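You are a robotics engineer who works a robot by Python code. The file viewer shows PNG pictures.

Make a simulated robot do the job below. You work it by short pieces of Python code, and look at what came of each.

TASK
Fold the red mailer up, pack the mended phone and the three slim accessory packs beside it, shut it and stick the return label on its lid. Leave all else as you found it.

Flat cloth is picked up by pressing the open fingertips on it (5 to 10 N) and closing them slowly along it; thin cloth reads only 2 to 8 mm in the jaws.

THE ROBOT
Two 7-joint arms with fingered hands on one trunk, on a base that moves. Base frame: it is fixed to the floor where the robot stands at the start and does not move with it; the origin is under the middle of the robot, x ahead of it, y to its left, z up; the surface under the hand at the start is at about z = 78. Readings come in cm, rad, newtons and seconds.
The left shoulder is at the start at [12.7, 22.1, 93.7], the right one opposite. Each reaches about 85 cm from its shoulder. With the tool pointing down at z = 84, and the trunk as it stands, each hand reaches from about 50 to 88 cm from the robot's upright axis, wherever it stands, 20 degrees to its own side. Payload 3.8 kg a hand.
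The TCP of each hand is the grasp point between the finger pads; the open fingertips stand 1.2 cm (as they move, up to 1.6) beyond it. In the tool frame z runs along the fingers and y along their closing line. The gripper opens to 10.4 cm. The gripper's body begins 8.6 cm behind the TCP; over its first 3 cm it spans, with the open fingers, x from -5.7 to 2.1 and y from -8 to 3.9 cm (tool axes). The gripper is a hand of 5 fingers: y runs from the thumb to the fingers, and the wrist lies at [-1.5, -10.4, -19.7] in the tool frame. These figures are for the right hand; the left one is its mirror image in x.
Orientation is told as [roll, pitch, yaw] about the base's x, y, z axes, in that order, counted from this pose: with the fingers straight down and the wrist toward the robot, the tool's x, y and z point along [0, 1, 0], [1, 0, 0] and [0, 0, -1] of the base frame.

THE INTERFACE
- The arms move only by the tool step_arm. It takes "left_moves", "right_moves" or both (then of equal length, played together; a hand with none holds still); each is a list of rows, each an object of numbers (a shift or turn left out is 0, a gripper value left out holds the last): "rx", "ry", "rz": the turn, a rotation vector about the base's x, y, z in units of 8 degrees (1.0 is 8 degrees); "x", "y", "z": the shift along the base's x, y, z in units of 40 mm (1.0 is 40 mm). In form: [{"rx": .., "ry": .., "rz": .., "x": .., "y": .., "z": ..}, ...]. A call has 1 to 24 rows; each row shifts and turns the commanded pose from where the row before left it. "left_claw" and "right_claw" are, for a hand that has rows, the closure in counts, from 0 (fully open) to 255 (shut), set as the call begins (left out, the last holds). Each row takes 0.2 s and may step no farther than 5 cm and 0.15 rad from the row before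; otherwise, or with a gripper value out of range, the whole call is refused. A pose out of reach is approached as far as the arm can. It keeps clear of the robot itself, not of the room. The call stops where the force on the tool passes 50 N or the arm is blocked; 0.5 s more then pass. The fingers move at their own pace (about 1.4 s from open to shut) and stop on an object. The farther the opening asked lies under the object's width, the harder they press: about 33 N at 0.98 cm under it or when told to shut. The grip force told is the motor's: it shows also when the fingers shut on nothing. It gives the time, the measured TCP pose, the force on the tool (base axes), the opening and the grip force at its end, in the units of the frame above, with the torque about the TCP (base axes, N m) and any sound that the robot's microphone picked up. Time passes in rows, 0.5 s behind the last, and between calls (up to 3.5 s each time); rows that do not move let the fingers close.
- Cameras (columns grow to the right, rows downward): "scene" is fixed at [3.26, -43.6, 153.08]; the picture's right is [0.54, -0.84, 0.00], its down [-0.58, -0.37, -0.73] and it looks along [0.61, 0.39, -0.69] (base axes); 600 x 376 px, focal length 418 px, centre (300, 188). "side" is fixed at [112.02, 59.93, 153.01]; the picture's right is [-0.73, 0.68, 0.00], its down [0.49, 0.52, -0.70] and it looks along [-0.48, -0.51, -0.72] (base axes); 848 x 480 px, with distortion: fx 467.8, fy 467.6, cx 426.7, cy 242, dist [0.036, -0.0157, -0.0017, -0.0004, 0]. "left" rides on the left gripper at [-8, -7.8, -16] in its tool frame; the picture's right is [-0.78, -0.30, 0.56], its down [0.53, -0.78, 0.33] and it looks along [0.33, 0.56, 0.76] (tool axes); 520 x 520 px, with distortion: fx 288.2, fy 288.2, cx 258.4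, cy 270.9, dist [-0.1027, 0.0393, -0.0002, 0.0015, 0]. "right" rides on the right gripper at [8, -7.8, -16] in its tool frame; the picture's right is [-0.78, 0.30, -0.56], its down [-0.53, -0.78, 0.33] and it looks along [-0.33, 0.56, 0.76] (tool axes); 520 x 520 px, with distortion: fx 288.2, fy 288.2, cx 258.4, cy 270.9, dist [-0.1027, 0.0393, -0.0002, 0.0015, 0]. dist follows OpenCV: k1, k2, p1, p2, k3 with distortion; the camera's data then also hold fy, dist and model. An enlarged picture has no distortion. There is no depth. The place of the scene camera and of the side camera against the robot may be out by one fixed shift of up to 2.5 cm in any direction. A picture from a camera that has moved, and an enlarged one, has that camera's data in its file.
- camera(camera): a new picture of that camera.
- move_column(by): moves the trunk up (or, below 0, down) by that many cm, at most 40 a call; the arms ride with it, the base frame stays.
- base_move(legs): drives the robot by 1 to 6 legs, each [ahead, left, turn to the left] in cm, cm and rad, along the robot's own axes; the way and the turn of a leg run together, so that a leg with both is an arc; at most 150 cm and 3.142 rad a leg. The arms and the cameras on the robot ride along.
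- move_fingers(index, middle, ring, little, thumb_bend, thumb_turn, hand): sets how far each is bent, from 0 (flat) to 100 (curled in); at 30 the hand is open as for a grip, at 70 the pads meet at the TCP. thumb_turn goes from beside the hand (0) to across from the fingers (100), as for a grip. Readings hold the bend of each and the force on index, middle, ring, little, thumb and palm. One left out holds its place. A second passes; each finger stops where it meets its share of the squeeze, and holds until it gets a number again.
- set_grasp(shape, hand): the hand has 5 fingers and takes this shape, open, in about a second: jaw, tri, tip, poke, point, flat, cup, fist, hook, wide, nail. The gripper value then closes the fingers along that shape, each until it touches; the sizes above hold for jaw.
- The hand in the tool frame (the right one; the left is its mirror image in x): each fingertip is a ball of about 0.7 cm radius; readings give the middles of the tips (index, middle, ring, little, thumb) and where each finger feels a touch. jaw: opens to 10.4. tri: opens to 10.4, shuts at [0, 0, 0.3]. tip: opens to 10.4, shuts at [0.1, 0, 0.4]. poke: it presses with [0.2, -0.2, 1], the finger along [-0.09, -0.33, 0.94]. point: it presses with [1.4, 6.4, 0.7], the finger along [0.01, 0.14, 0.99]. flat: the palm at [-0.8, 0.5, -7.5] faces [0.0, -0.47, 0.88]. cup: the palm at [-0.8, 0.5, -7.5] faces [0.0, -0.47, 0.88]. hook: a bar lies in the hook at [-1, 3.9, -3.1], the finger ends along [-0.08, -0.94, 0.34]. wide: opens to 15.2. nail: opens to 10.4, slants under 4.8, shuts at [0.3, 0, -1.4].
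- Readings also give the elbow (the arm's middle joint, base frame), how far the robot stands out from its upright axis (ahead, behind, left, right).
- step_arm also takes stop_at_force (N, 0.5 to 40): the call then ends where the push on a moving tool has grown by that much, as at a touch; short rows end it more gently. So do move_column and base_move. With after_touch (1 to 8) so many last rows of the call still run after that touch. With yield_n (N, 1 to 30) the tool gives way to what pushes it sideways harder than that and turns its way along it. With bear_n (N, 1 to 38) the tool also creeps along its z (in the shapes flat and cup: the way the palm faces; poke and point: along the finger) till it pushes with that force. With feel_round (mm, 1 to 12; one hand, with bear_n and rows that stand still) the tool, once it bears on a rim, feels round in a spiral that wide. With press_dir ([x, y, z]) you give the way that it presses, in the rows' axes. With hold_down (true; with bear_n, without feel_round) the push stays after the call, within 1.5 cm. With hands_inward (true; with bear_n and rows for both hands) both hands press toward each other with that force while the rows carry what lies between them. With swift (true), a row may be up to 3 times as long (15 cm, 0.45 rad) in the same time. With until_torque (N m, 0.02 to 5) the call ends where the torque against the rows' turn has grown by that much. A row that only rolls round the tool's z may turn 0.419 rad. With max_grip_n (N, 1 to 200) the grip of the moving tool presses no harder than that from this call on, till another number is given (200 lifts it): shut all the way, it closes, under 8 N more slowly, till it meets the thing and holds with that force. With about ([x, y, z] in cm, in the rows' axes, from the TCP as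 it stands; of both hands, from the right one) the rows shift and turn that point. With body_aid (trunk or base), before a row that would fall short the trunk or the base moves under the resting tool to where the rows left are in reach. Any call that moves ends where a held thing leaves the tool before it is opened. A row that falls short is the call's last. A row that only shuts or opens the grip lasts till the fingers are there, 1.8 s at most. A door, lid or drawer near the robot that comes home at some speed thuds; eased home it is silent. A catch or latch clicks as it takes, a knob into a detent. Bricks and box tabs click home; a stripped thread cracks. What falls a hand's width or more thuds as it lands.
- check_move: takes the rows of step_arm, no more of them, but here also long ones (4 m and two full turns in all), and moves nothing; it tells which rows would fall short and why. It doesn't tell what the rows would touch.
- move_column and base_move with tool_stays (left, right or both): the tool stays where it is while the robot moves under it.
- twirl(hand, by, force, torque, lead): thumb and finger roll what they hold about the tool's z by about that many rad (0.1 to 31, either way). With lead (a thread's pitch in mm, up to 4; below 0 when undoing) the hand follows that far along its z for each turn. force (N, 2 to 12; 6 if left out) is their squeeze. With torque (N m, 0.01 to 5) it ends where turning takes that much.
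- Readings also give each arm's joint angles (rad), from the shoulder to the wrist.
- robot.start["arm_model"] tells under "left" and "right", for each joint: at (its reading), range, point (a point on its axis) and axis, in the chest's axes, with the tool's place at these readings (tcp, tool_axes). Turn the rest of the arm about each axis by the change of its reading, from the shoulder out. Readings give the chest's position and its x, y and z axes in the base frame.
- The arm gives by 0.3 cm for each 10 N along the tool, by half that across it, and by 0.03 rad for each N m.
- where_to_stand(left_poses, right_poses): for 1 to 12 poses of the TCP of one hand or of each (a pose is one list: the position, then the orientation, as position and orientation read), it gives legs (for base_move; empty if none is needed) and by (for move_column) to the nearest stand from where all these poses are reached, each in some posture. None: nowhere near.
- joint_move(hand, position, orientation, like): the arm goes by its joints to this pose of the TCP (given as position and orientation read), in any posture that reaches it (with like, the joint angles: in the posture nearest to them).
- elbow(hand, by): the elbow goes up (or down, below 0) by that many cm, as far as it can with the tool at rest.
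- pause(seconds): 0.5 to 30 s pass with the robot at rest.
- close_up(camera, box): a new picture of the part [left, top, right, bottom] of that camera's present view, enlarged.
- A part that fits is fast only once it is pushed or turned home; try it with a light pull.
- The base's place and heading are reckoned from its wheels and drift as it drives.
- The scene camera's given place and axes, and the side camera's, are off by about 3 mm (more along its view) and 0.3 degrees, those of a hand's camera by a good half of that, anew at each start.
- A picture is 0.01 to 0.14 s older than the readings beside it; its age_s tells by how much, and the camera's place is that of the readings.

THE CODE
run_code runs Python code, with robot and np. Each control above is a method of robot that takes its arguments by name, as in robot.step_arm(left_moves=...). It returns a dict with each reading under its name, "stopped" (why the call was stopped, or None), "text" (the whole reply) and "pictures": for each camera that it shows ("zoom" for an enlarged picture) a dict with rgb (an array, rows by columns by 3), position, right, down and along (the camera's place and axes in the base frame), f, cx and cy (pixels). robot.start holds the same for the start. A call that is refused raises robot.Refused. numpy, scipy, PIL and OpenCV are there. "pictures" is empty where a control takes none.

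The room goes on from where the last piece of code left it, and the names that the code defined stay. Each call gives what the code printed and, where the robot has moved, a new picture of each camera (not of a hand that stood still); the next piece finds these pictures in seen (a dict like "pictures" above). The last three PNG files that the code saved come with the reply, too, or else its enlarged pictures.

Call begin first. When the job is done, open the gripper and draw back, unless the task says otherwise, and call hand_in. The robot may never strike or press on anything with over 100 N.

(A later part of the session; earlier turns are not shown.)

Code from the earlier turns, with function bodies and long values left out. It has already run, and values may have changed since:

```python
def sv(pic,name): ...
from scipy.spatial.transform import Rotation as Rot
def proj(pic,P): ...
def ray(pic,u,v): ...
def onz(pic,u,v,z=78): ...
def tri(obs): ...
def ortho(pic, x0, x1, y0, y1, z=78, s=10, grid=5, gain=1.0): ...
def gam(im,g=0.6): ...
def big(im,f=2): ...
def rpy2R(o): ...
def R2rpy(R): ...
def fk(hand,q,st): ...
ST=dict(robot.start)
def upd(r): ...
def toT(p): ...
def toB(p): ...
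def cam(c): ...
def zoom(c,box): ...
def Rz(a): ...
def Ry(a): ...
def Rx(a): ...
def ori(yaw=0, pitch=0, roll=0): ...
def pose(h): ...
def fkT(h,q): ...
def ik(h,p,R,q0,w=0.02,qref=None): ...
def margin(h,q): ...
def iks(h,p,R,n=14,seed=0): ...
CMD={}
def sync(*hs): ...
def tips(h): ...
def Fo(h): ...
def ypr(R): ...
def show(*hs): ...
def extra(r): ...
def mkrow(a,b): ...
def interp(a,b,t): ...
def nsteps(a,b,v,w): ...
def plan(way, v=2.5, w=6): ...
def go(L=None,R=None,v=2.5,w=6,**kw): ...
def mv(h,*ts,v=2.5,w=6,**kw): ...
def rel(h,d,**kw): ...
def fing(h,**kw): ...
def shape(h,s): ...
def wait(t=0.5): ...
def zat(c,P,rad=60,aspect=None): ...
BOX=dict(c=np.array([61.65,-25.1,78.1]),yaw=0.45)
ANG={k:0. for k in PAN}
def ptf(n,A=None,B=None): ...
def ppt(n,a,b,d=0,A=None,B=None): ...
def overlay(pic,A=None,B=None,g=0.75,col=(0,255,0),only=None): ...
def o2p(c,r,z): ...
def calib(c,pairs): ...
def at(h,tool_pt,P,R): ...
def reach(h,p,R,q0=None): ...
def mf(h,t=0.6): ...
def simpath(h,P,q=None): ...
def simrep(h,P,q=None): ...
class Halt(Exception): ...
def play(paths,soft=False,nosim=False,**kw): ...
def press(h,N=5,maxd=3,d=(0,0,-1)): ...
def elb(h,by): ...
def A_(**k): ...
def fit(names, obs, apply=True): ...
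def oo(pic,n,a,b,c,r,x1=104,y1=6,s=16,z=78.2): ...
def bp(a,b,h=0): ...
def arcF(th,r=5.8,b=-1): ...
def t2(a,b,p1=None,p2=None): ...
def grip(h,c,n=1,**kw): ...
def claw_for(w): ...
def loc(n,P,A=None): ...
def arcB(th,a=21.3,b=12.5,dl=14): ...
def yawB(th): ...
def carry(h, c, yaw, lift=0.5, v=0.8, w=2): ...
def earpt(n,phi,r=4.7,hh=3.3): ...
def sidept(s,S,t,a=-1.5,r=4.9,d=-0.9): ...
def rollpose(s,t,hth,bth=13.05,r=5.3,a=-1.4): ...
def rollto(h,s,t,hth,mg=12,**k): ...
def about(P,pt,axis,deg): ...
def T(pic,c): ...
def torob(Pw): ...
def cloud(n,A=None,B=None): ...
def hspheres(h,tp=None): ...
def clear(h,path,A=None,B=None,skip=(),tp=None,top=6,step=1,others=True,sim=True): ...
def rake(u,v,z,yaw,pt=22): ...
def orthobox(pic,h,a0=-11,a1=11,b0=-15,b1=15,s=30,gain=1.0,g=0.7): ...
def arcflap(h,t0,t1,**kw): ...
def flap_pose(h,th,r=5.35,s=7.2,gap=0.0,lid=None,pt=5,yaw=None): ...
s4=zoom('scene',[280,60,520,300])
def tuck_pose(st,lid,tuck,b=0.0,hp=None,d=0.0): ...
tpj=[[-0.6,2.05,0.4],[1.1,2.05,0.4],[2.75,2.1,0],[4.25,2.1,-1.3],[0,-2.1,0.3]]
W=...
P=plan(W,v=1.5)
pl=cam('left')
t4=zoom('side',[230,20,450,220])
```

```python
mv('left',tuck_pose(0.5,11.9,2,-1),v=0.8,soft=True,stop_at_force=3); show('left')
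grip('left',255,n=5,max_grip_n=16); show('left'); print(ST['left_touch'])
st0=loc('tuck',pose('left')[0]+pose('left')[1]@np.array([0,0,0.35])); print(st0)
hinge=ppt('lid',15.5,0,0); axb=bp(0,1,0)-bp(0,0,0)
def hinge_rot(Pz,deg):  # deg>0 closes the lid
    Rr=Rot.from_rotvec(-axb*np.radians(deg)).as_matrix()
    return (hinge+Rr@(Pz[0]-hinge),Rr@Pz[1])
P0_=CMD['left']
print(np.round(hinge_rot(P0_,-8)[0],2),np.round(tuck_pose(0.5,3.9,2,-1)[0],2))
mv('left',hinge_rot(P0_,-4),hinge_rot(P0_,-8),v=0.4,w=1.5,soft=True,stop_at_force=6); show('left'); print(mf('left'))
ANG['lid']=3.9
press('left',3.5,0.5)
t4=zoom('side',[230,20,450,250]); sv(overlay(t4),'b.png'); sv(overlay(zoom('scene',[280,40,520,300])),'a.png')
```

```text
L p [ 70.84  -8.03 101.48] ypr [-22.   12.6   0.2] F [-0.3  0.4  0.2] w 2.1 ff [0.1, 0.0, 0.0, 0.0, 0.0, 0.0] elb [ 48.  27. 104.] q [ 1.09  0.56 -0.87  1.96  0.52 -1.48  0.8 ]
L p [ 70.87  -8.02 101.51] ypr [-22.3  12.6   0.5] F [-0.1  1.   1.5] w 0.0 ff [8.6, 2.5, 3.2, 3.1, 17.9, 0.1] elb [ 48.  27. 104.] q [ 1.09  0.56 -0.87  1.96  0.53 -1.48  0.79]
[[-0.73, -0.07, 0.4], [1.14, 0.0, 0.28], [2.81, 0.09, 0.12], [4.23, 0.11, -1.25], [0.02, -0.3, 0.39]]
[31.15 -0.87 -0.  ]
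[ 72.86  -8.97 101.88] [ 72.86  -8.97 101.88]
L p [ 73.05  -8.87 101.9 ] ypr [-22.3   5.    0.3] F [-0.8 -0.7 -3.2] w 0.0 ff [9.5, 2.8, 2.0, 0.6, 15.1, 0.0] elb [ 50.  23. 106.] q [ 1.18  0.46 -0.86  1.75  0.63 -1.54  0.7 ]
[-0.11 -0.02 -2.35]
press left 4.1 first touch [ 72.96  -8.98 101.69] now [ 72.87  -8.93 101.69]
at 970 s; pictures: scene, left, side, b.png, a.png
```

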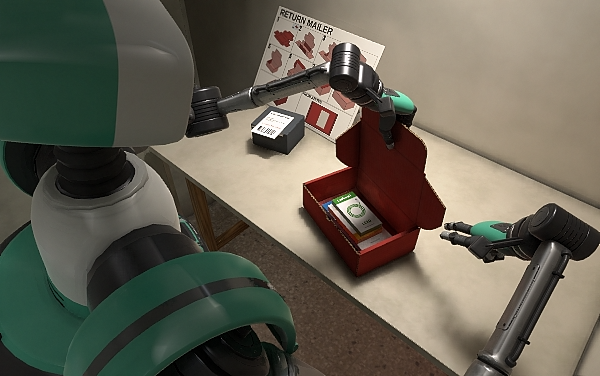

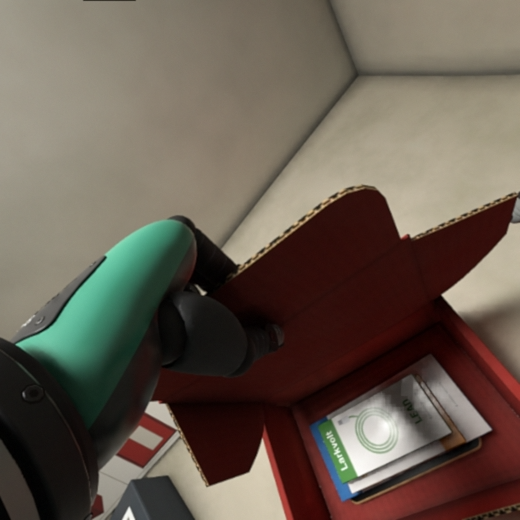

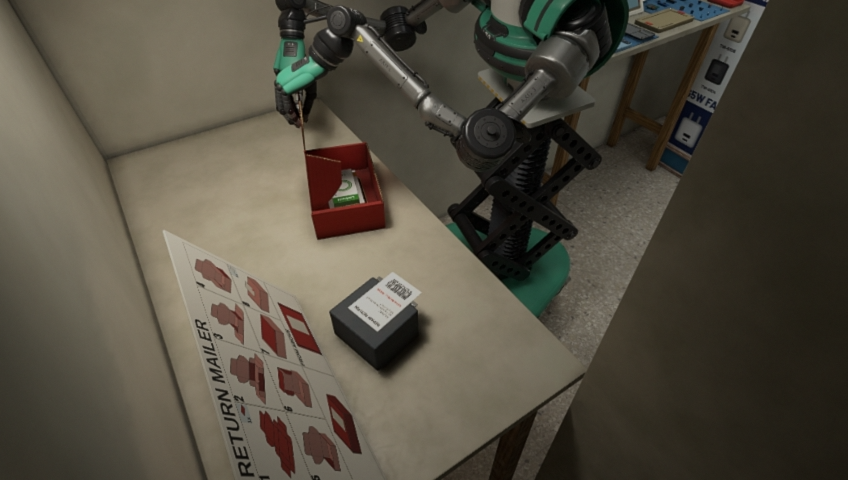

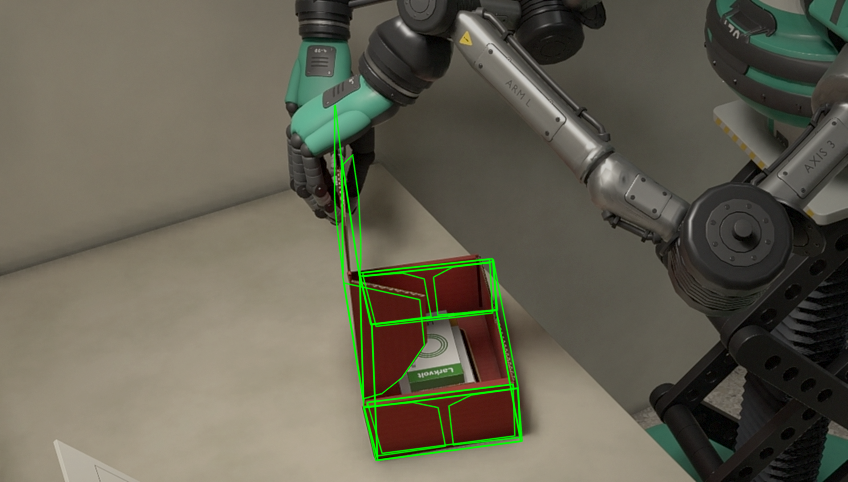

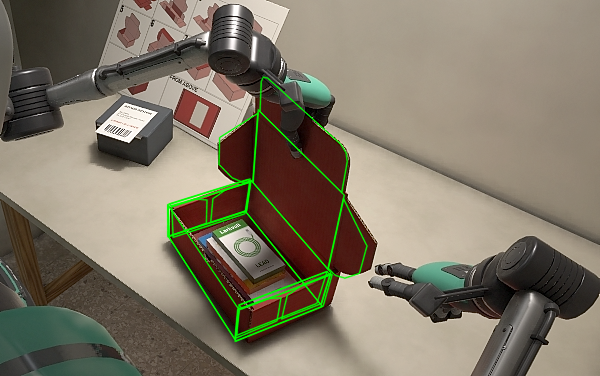

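```python
s4=zoom('scene',[280,40,520,300])
fit(['u','v','yaw','lid','dL','dR'],[(s4,'dR',27.7,-17.8,377,243),(s4,'dR',22.2,-17.8,373,270),(s4,'dL',27.7,17.8,217,142),(s4,'dL',22.2,17.8,217,168),
 (s4,'SR',-7.95,-12.1,245,343),(s4,'SR',7.95,-12.1,334,303),
 (t4,'SL',7.95,19.8,363,403),(t4,'SL',-7.95,19.8,513,383),(t4,'SL',7.95,12.1,377,459),(t4,'SL',-7.95,12.1,521,438),(t4,'SR',-7.95,-19.8,478,256),(t4,'SR',7.95,-19.8,349,273),(t4,'dL',27.7,17.8,423,295)])
sv(overlay(s4),'a.png'); sv(overlay(t4),'b.png')
sync('right')
d0=ANG['dR']
Wr=[{'right':flap_pose('right',d0,r=9.5,gap=1.8,pt=0,s=6.8)},{'right':flap_pose('right',d0,r=5.6,gap=1.3,pt=0,s=6.8)}]+[{'right':flap_pose('right',t,pt=0,r=5.6,s=6.8)} for t in (d0,20,35,50,65,80,95,110,134)]
P=plan(Wr,v=1.5,w=6); simrep('right',P['right'])
so=simpath('right',P['right']); print('  wrist v min',min(o[2][1] for o in so))
clear('right',plan(Wr[:2],v=1)['right'])
```

```text
{'u': 67.11, 'v': -6.21, 'yaw': -18.92, 'lid': 6.95, 'dL': 88.81, 'dR': 1.67} res [0.14 0.18 0.12 0.3  0.17 0.56 0.32 0.29 0.21 0.45 0.25 0.19 0.37]
sim right err 0.03 elb v -42.9 -37.0 z 94.0 end [ 26. -39.  94.] wr zmin 109.1 marg [1.59 0.67 2.08 0.35 1.6  0.23 1.25] q [ 0.57  0.42 -0.37  1.9   0.88 -1.51 -0.35]
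  wrist v min -49.126074868648104
clear right [('idx-dR', 0.3, 0), ('thumb-dR', 2.7, 12), ('idx-lid', 5.2, 12), ('kn1-dR', 5.9, 12), ('kn2-dR', 6.7, 0), ('idx-SR', 7.7, 12)]
at 970 s; pictures: a.png, b.png
```

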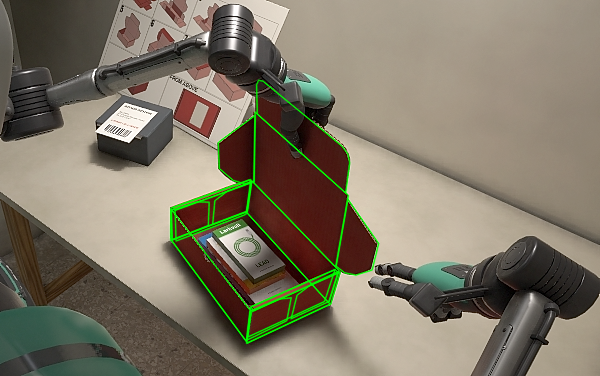

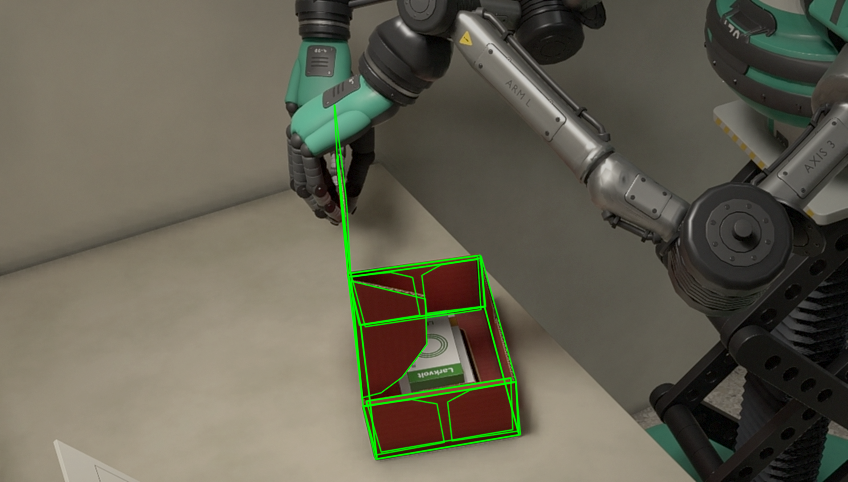

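```python
press('left',8,0.5)
eb=bp(0,1,0)-bp(0,0,0); ea=bp(1,0,0)-bp(0,0,0)
rel('right',-2*eb,v=1)
play(plan(Wr[:2],v=1.2,w=5)); show('right')
kw=dict(pt=0,r=5.6,s=6.8)
play(arcflap('right',d0,30,**kw),soft=True,stop_at_force=7); show('right')
s1=zoom('scene',[300,100,500,300]); t1=zoom('side',[240,50,420,250])
play(arcflap('right',30,55,**kw),soft=True,stop_at_force=7); show('right','left')
s2=zoom('scene',[300,100,500,300]); t2_=zoom('side',[240,50,420,250])
sv(np.hstack([overlay(s1,A_(dR=30)),overlay(s2,A_(dR=55))]),'a.png'); sv(np.vstack([overlay(t1,A_(dR=30)),overlay(t2_,A_(dR=55))]),'b.png')
```

```text
press left 7.8 first touch [ 72.89  -8.93 101.72] now [ 72.93  -8.95 101.6 ]
R p [ 71.17 -34.64  90.16] ypr [85.1  0.1  0. ] F [-0.5 -0.2 -0.3] w 3.91 ff [0.0, 0.1, 0.0, 0.0, 0.1, 0.1] elb [ 40. -37. 109.] q [ 1.29  0.28 -0.46  0.58  1.18 -1.73 -1.59]
R p [ 67.37 -32.96  90.02] ypr [82.8  0.4 -0.1] F [ 1.4 -2.1 -0.2] w 4.07 ff [2.2, 0.0, 0.1, 0.0, 0.1, 0.0] elb [ 36. -40. 103.] q [ 1.03  0.38 -0.39  1.05  1.23 -1.77 -1.36]
R p [ 64.19 -30.91  89.65] ypr [73.3  0.6 -0.1] F [ 1.3 -1.9  0.5] w 4.08 ff [2.2, 0.1, 0.0, 0.0, 0.1, 0.0] elb [ 32. -41.  99.] q [ 0.83  0.45 -0.32  1.39  1.22 -1.7  -1.09]
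L p [ 72.98  -8.77 101.46] ypr [-22.2   5.    0.2] F [-0.9  3.   6.6] w 0.0 ff [10.3, 1.4, 1.5, 2.6, 17.2, 0.1] elb [ 50.  24. 105.] q [ 1.18  0.45 -0.86  1.75  0.63 -1.53  0.7 ]
at 983 s; pictures: scene, right, side, a.png, b.png
```

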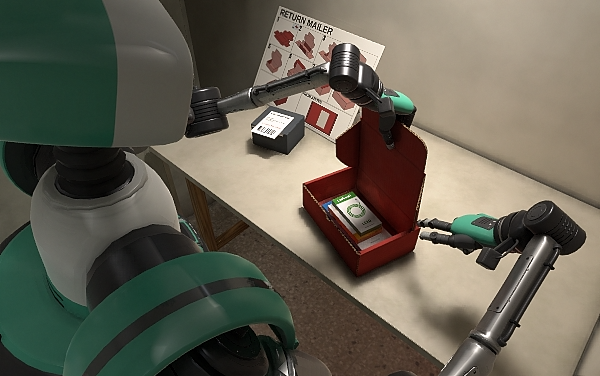

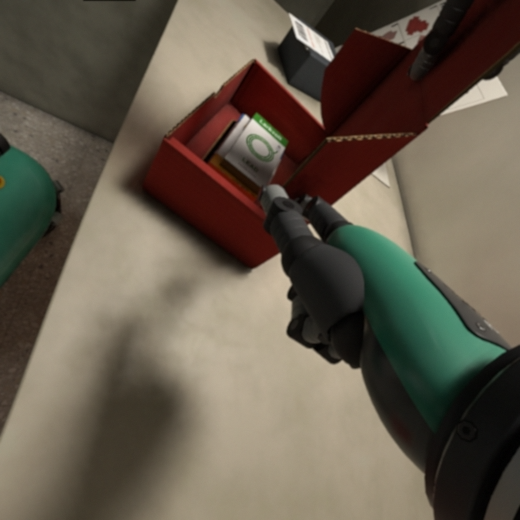

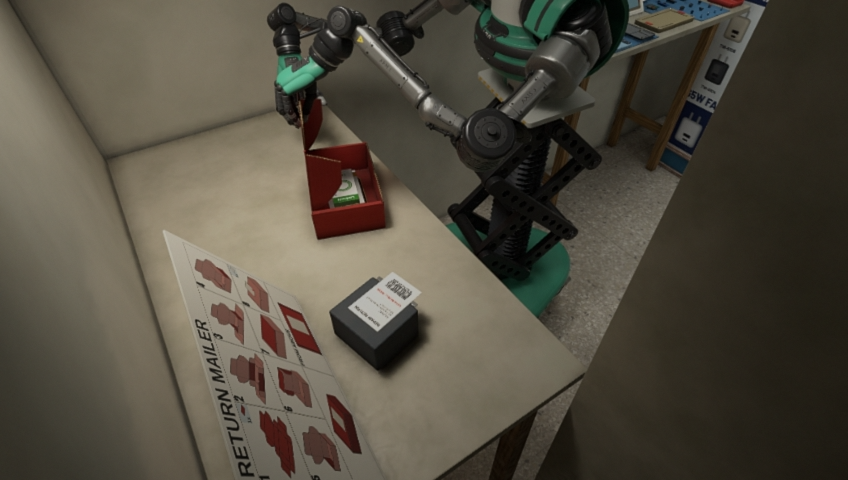

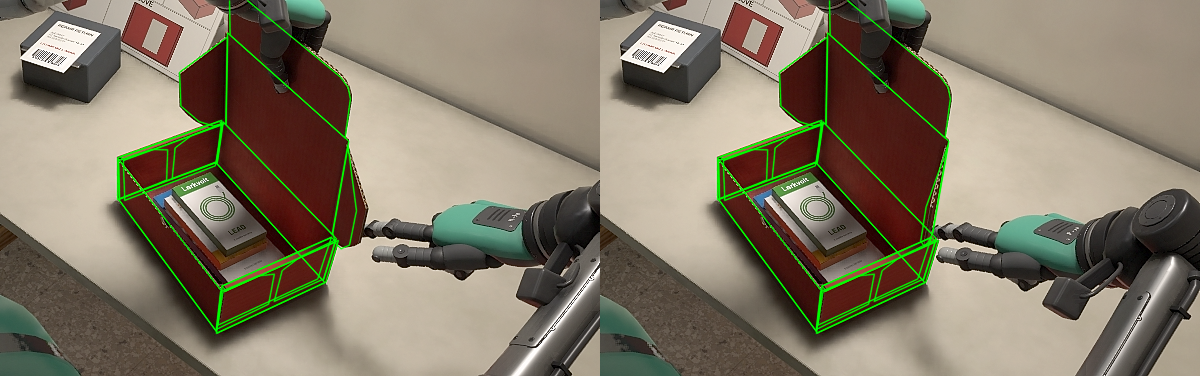

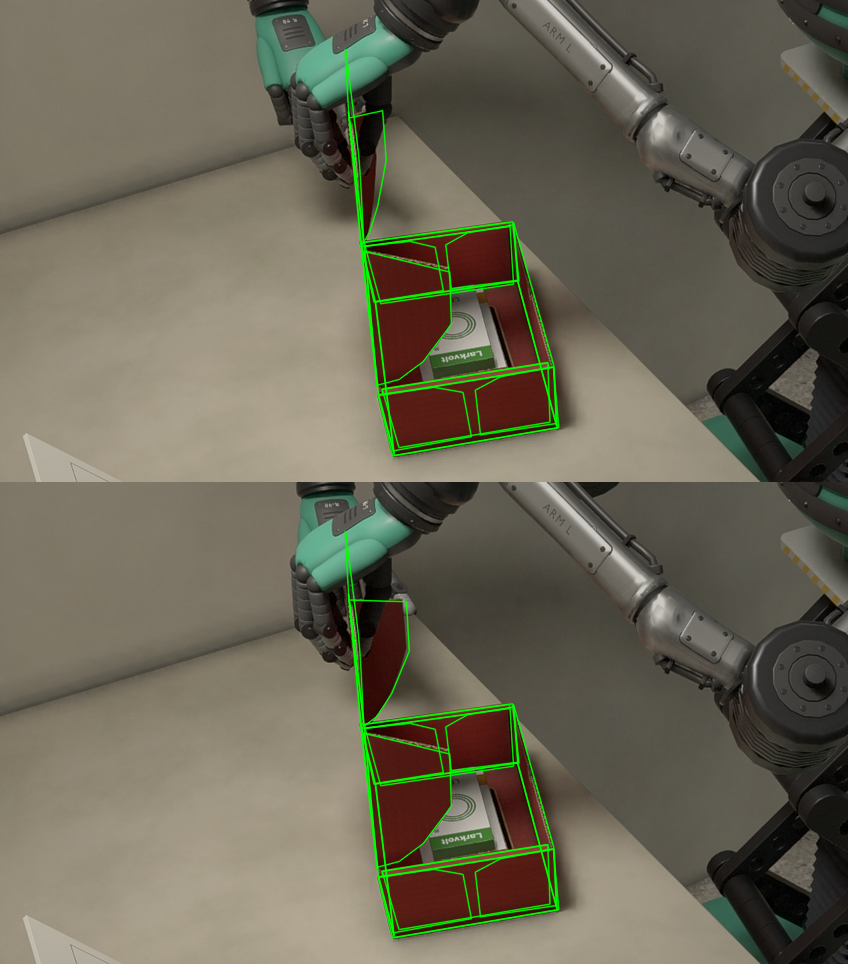

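```python
kw=dict(pt=0,r=5.3,s=7.0)
play(arcflap('right',55,100,**kw),soft=True,stop_at_force=7); show('right')
play(arcflap('right',100,133,**kw),soft=True,stop_at_force=7); show('right')
s1=zoom('scene',[300,100,500,300]); t1=zoom('side',[240,50,420,250])
play(arcflap('right',133,75,**kw),soft=True,stop_at_force=7)
mv('right',flap_pose('right',70,gap=3,**kw)); show('right','left')
s2=zoom('scene',[300,100,500,300]); t2_=zoom('side',[240,50,420,250]); r2=cam('right')
sv(np.hstack([overlay(s1,A_(dR=133)),overlay(s2,A_(dR=91))]),'a.png'); sv(np.vstack([overlay(t1,A_(dR=133)),overlay(t2_,A_(dR=91))]),'b.png'); sv(overlay(r2,A_(dR=91)),'c.png')
```

```text
R p [ 61.52 -26.08  89.63] ypr [56.7  0.3  0. ] F [ 0.6 -1.5 -0.1] w 3.93 ff [1.8, 0.0, 0.0, 0.0, 0.1, 0.0] elb [ 28. -40.  95.] q [ 0.63  0.45 -0.3   1.75  1.06 -1.59 -0.67]
R p [ 61.21 -22.26  89.97] ypr [41.8  0.2  0.1] F [-1.7 -1.9 -0.3] w 3.91 ff [3.0, 0.0, 0.0, 0.0, 0.0, 0.0] elb [ 27. -39.  94.] q [ 0.57  0.4  -0.36  1.9   0.84 -1.54 -0.33]
R p [ 63.32 -32.41  89.75] ypr [68.1  0.1 -0.2] F [ 0.5 -0.6 -0.2] w 3.91 ff [0.0, 0.0, 0.0, 0.0, 0.0, 0.0] elb [ 30. -42.  98.] q [ 0.77  0.5  -0.29  1.47  1.22 -1.67 -1.  ]
L p [ 72.88  -8.96 101.61] ypr [-22.3   4.9   0.3] F [-0.6 -0.2  6.6] w 0.0 ff [10.1, 1.5, 1.5, 2.5, 15.7, 0.0] elb [ 50.  24. 105.] q [ 1.17  0.45 -0.86  1.75  0.63 -1.53  0.7 ]
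at 993 s; pictures: scene, right, side, a.png, b.png, c.png
```

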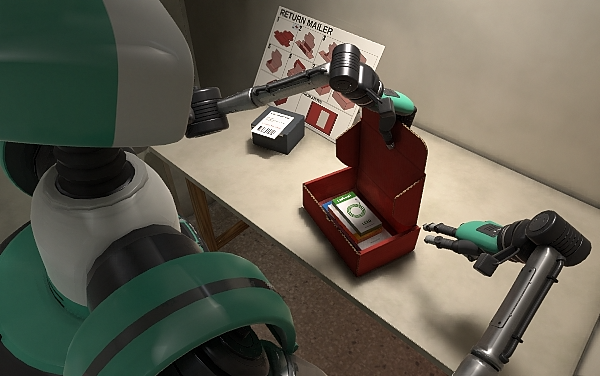

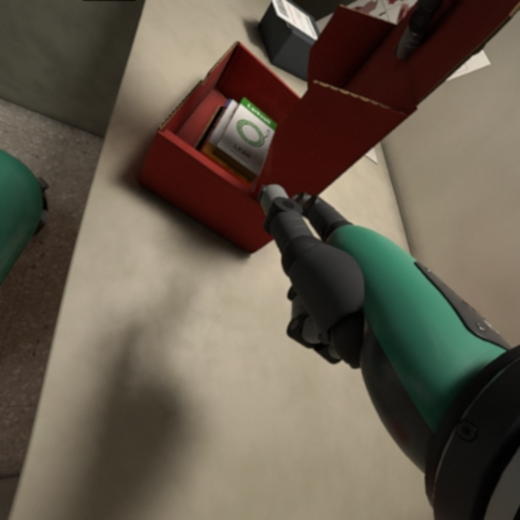

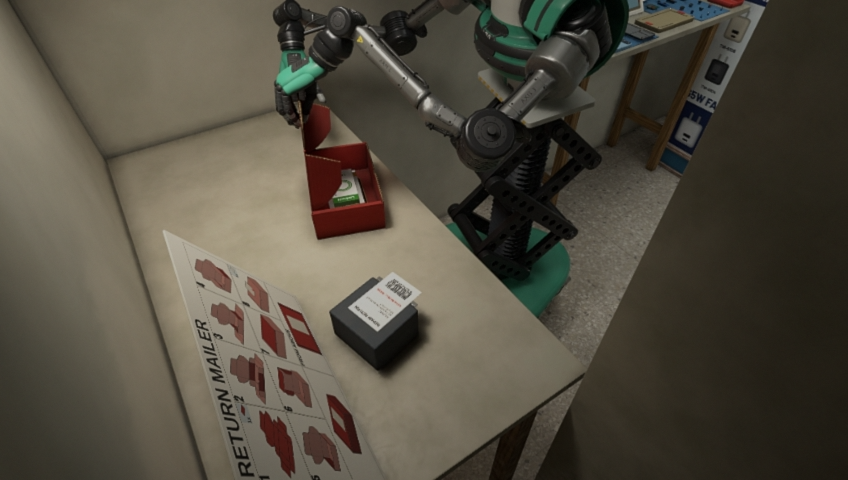

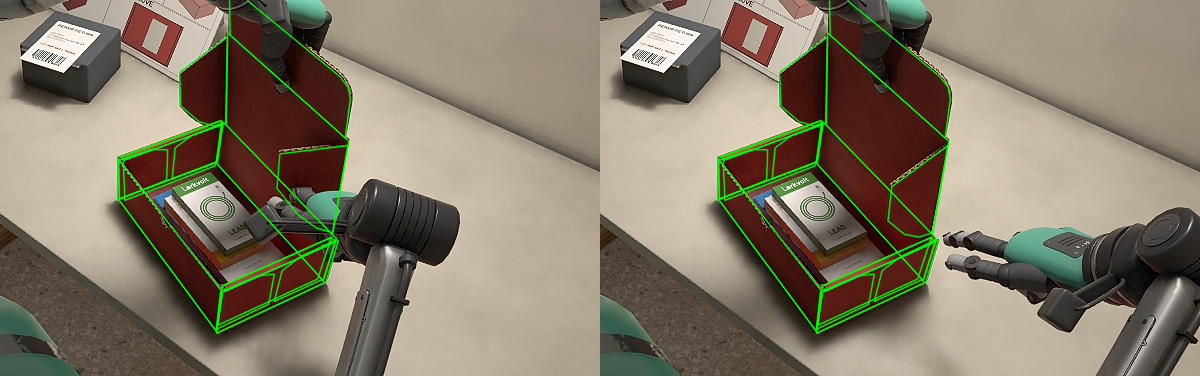

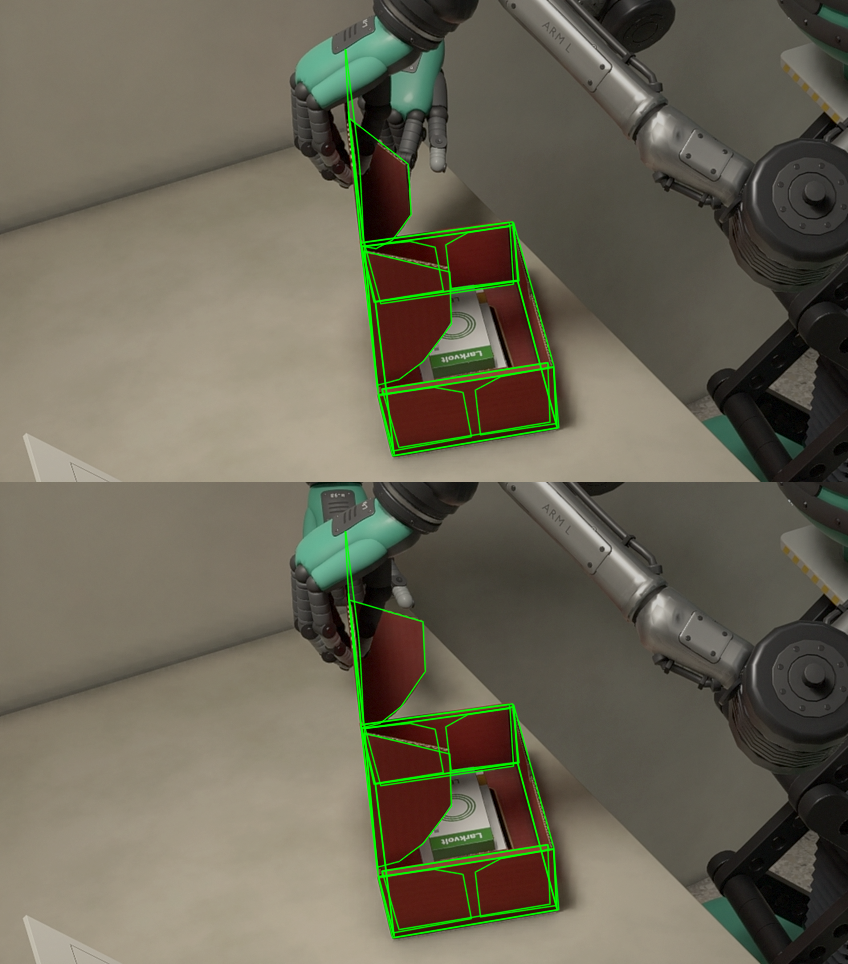

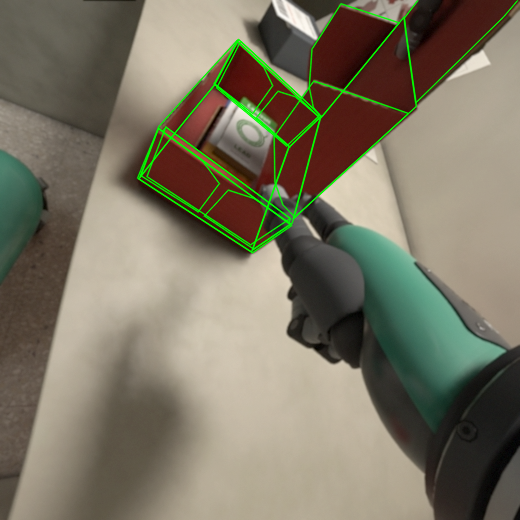

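```python
ANG['dR']=91.5
mv('right',([60,-36,93],ori(55,0)),v=1.5)
lidk=6.0
W=[{'left':tuck_pose(4.7,lidk,0,-0.2)}]+[{'left':tuck_pose(4.7,lidk,t,-0.2,hp=lidk-1+t*0.9)} for t in range(10,101,10)]
P=plan(W,v=0.8,w=4); simrep('left',P['left'])
tpc=[[-0.6,0.8,0.4],[1.1,0.8,0.4],[2.75,0.8,0],[4.25,0.8,-1.2],[0,-0.9,0.3]]
for t in (30,60,85,102):
    print(t,end=' '); clear('left',[tuck_pose(4.7,lidk,t,-0.2,hp=lidk-1+t*0.9)],A=A_(lid=lidk,tuck=t),sim=False,tp=tpc,skip=('idx','mid','ring','lit','thumb'),top=4)
print(loc('tuck',pose('left')[0]+pose('left')[1]@np.array([0,0,0.35])), ANG['lid'],ANG['tuck'])
```

```text
sim left err 0.01 elb v 22.5 33.0 z 95.7 end [39. 30. 96.] wr zmin 87.4 marg [1.71 0.82 1.34 0.26 1.1  0.35 0.79] q [ 0.63  0.61 -1.22  1.73 -1.76 -1.27  2.21]
30 clear left [('palm1-tuck', 4.2, 0), ('palm2-tuck', 4.2, 0), ('kn3-tuck', 4.6, 0), ('kn1-tuck', 4.6, 0)]
60 clear left [('palm1-tuck', 4.2, 0), ('palm2-tuck', 4.2, 0), ('kn3-tuck', 4.6, 0), ('kn1-tuck', 4.6, 0)]
85 clear left [('palm1-tuck', 4.2, 0), ('palm2-tuck', 4.2, 0), ('kn3-tuck', 4.7, 0), ('kn1-tuck', 4.7, 0)]
102 clear left [('w2-F', 1.9, 0), ('cam-F', 3.9, 0), ('wrist-F', 4.0, 0), ('wrist-table', 4.2, 0)]
[31.03 -0.73 -0.06] 6.949159671876274 2
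at 995 s; pictures: scene, right, side
```

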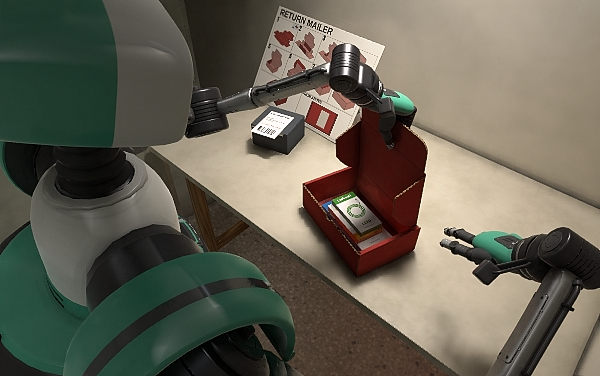

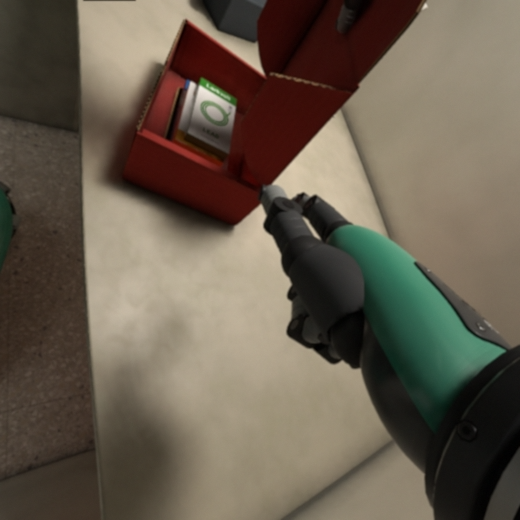

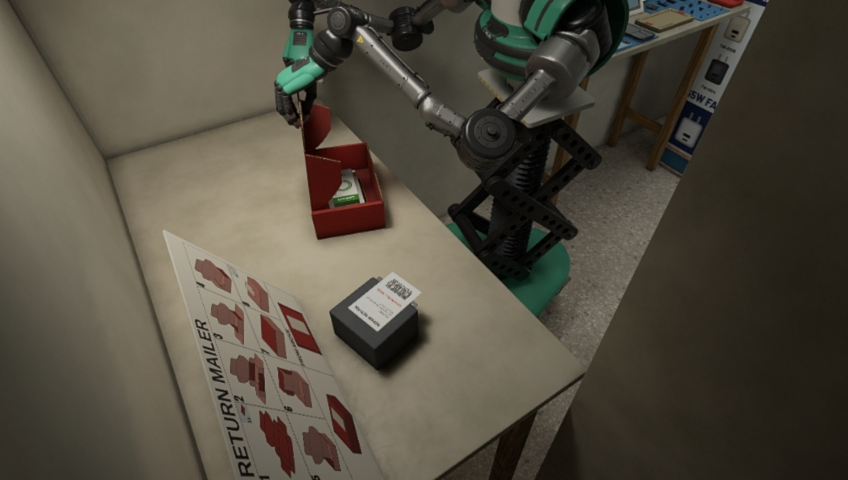

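```python
rel('left',[0,0,0.2]); grip('left',claw_for(1.0),n=3,max_grip_n=200); sync('left')
lidk=7.0
mv('left',tuck_pose(4.7,lidk,1,-0.7),v=0.8,w=2)
grip('left',255,n=4,max_grip_n=16); show('left'); print(ST['left_touch'])
def tk(t): return tuck_pose(4.7,lidk,t,-0.7,hp=lidk-1+t*0.88+7*np.sin(np.pi*min(t,100)/100)**0.7)
play(plan([{'left':tk(t)} for t in np.arange(5,56,5)],v=0.6,w=4),soft=True,stop_at_force=14); show('left')
t1=zoom('side',[240,20,440,250]); sv(overlay(t1,A_(lid=lidk,tuck=55)),'b.png'); sv(overlay(zoom('scene',[280,40,520,300]),A_(lid=lidk,tuck=55)),'a.png')
```

```text
L p [ 72.32  -8.68 105.5 ] ypr [-19.3   7.1   0.1] F [ 0.5  0.2 -0.5] w 0.04 ff [6.0, 3.0, 2.9, 1.8, 13.9, 0.0] elb [ 50.  23. 107.] q [ 1.23  0.44 -0.83  1.79  0.61 -1.62  0.75]
[[-0.5, -0.03, 0.24], [1.09, -0.12, 0.29], [2.72, -0.11, 0.13], [4.29, -0.08, -1.22], [0.02, -0.42, 0.21]]
L p [ 68.31  -7.57 103.41] ypr [-19.7  61.1   0.6] F [-2.9 -0.4  5.3] w 0.01 ff [9.7, 3.4, 2.1, 3.1, 16.9, 0.0] elb [40. 33. 99.] q [ 0.69  0.75 -1.04  2.24 -0.73 -1.07  1.4 ]
at 1005 s; pictures: scene, left, side, b.png, a.png
```

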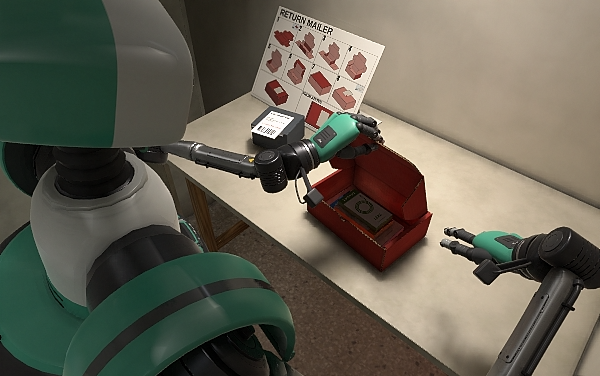

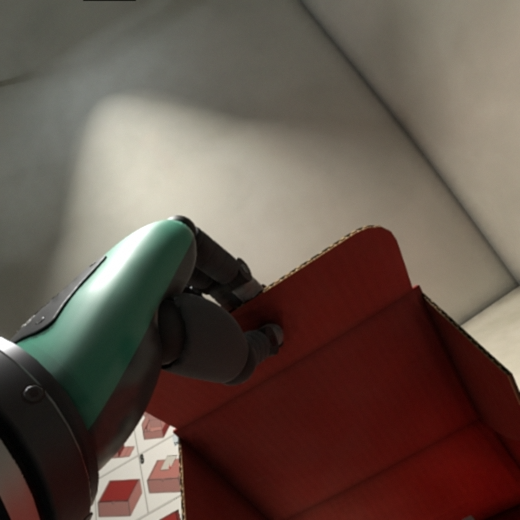

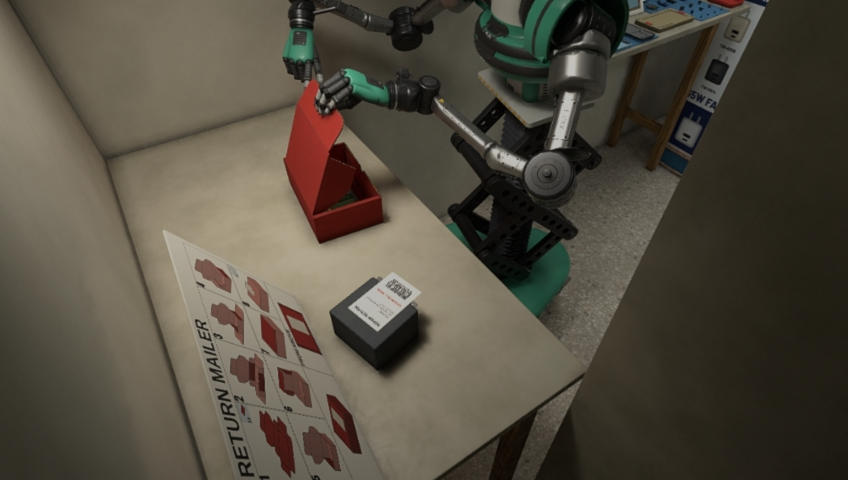

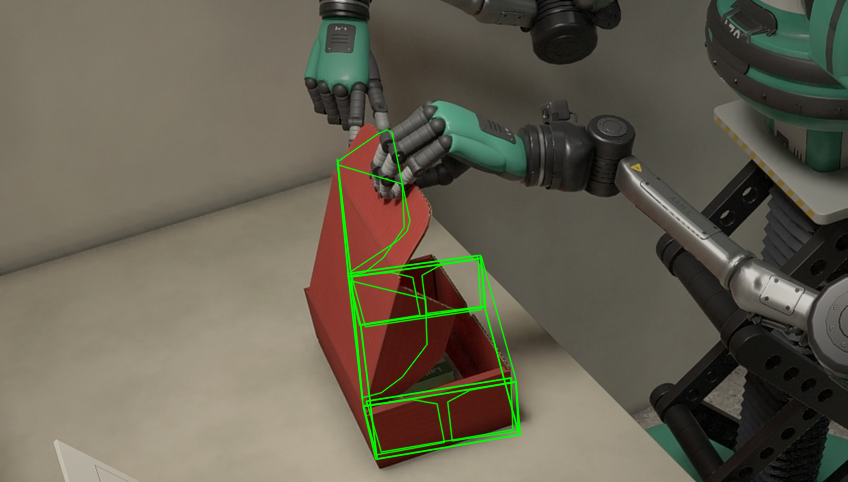

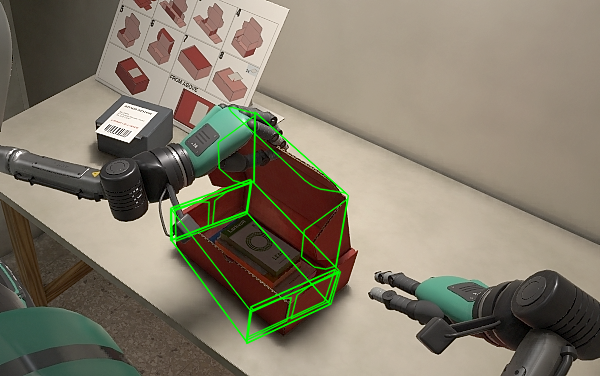

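```python
t1=zoom('side',[250,60,420,250]); s1=zoom('scene',[290,110,470,290]); l1=cam('left')
sv(gam(t1['rgb'],0.7),'a.png'); sv(gam(s1['rgb'],0.6),'b.png'); sv(gam(l1['rgb'],0.6),'c.png'); print(t1['rgb'].shape,s1['rgb'].shape)
```

```text
(482, 848, 3) (376, 600, 3)
at 1005 s; pictures: a.png, b.png, c.png
```

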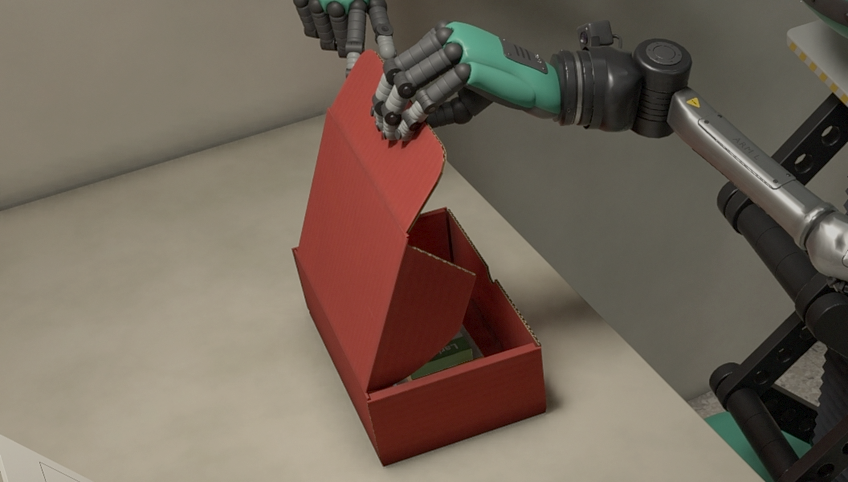

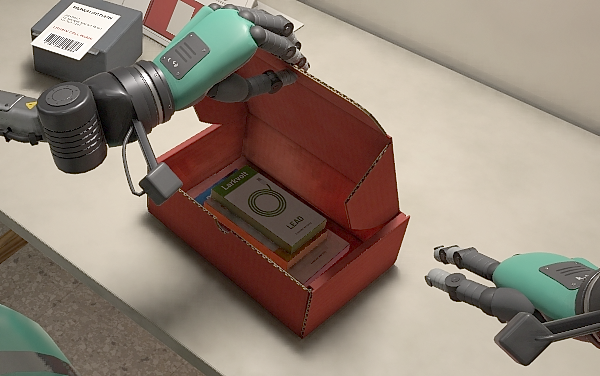

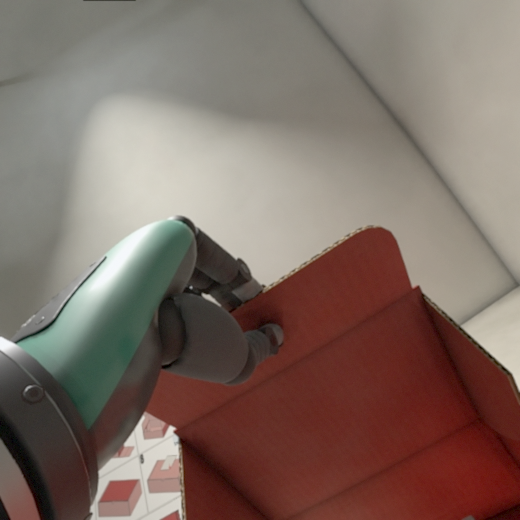

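```python
ANG['lid']=25; ANG['tuck']=25
fit(['u','v','yaw','lid','tuck','dL','dR'],[(t1,'SL',7.95,19.8,368,401),(t1,'SL',-7.95,19.8,541,346),(t1,'SL',7.95,12.1,383,465),(t1,'SL',-7.95,12.1,545,412),(t1,'SR',-7.95,-19.8,446,208),(t1,'SR',7.95,-19.8,293,249),
 (t1,'dL',27.7,17.8,474,273),(t1,'lid',30.75,11.05,407,236),(t1,'lid',30.75,-11.05,326,111),(t1,'tuck',37.3,10,444,152),(t1,'tuck',37.3,-10,368,51),
 (s1,'SR',-7.95,-12.1,303,338),(s1,'SR',7.95,-12.1,396,263),(s1,'SR',-7.95,-19.8,311,290),(s1,'dR',27.7,-17.8,346,203),(s1,'dR',22.2,-17.8,353,229),(s1,'lid',30.75,-11.05,392,139),
 (l1,'lid',30.75,-11.05,419,287),(l1,'lid',30.75,11.05,174,430),(l1,'tuck',37.3,-10,382,229)])
sv(overlay(t1),'a.png'); sv(overlay(l1),'b.png')
print([np.round(loc('tuck',t_),2) for t_ in tips('left')], mf('left'))
```

```text
{'u': 69.67, 'v': -7.09, 'yaw': -5.83, 'lid': 24.98, 'tuck': 14.72, 'dL': 94.94, 'dR': 91.97} res [0.1  0.01 0.08 0.3  0.08 0.21 0.09 0.2  0.28 0.66 0.16 0.16 0.19 0.26 0.1  0.13 0.04 0.14 0.26 0.3 ]
[array([35.5 , -1.27, -0.58]), array([35.3 ,  0.39, -0.53]), array([35.4 ,  1.98, -0.51]), array([36.08,  3.81, -0.38]), array([35.04, -0.6 ,  0.67])] [-3.3   0.16  5.52]
at 1006 s; pictures: scene, side, a.png, b.png
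```

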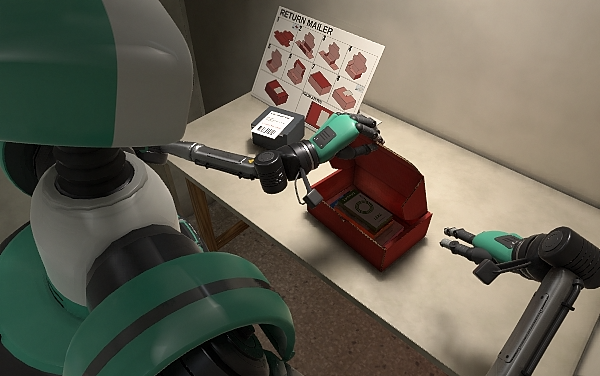

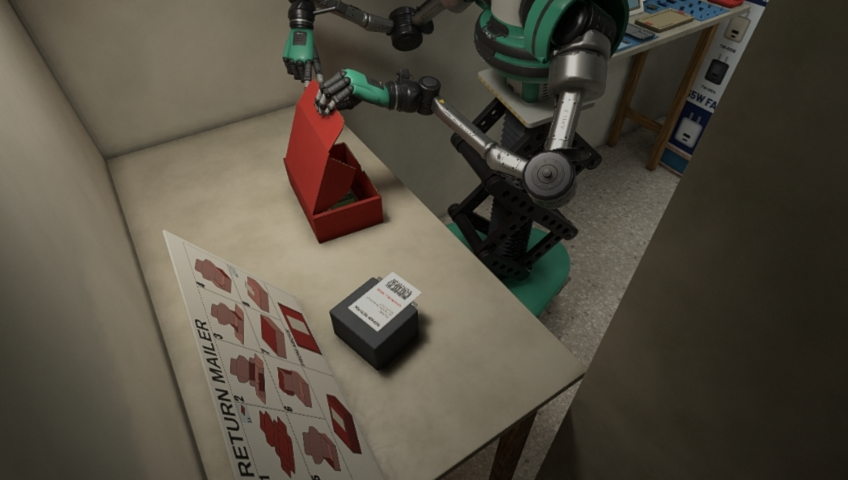

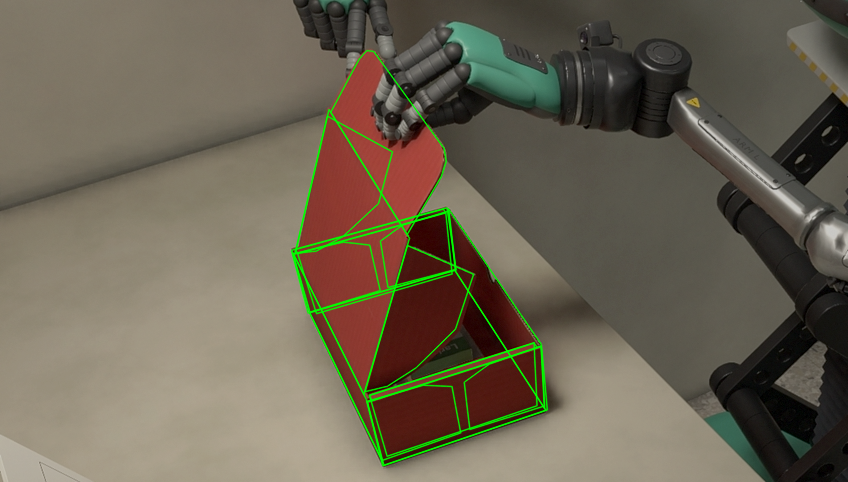

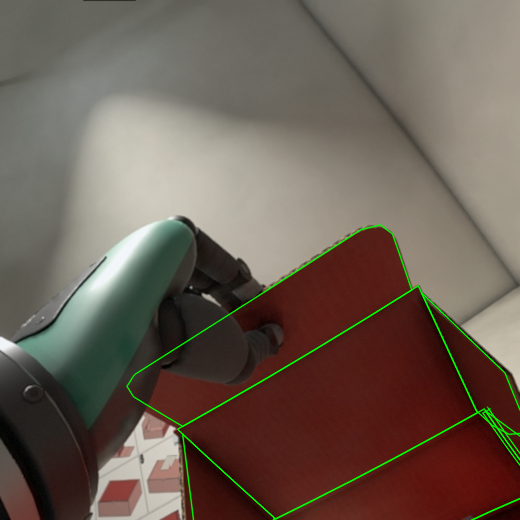

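```python
ANG['dL']=92
pc=loc('tuck',pose('left')[0]+pose('left')[1]@np.array([0,0,0.35])); print(pc)
stp=pc[0]-30.75; bb=pc[1]
def tk2(lid,t,lead,yaw=None):
    A=A_(lid=lid,tuck=t); Pt=ppt('tuck',30.75+stp,bb,0,A)
    Rr=ori(BOX['yaw'] if yaw is None else yaw,lid-1+t+lead); return (Pt-Rr@np.array([0,0,0.35]),Rr)
W=[tk2(18,17,21,-14),tk2(10,20,20,-9),tk2(3,24,18),tk2(-3,30,16),tk2(-5,40,14),tk2(-5,50,12)]
P=plan([{'left':w_} for w_ in W],v=0.5,w=3); simrep('left',P['left'])
play(P,soft=True,stop_at_force=12); show('left')
t1=zoom('side',[240,40,440,260]); sv(overlay(t1,A_(lid=-5,tuck=50)),'b.png'); sv(overlay(cam('left'),A_(lid=-5,tuck=50)),'a.png')
```

```text
[35.19 -0.65 -0.06]
sim left err 0.03 elb v 23.6 31.7 z 98.1 end [44. 25. 98.] wr zmin 104.3 marg [1.85 0.83 1.54 0.3  2.16 0.6  1.61] q [ 0.84  0.48 -1.    1.96 -0.63 -1.27  1.3 ]
L p [ 75.42  -8.35 104.53] ypr [-5.6 56.2 -0.3] F [-3.8  1.5  9. ] w 0.05 ff [11.5, 4.8, 1.8, 1.2, 16.7, 0.0] elb [44. 26. 99.] q [ 0.85  0.5  -1.    1.97 -0.6  -1.25  1.26]
at 1011 s; pictures: scene, left, side, b.png, a.png
```

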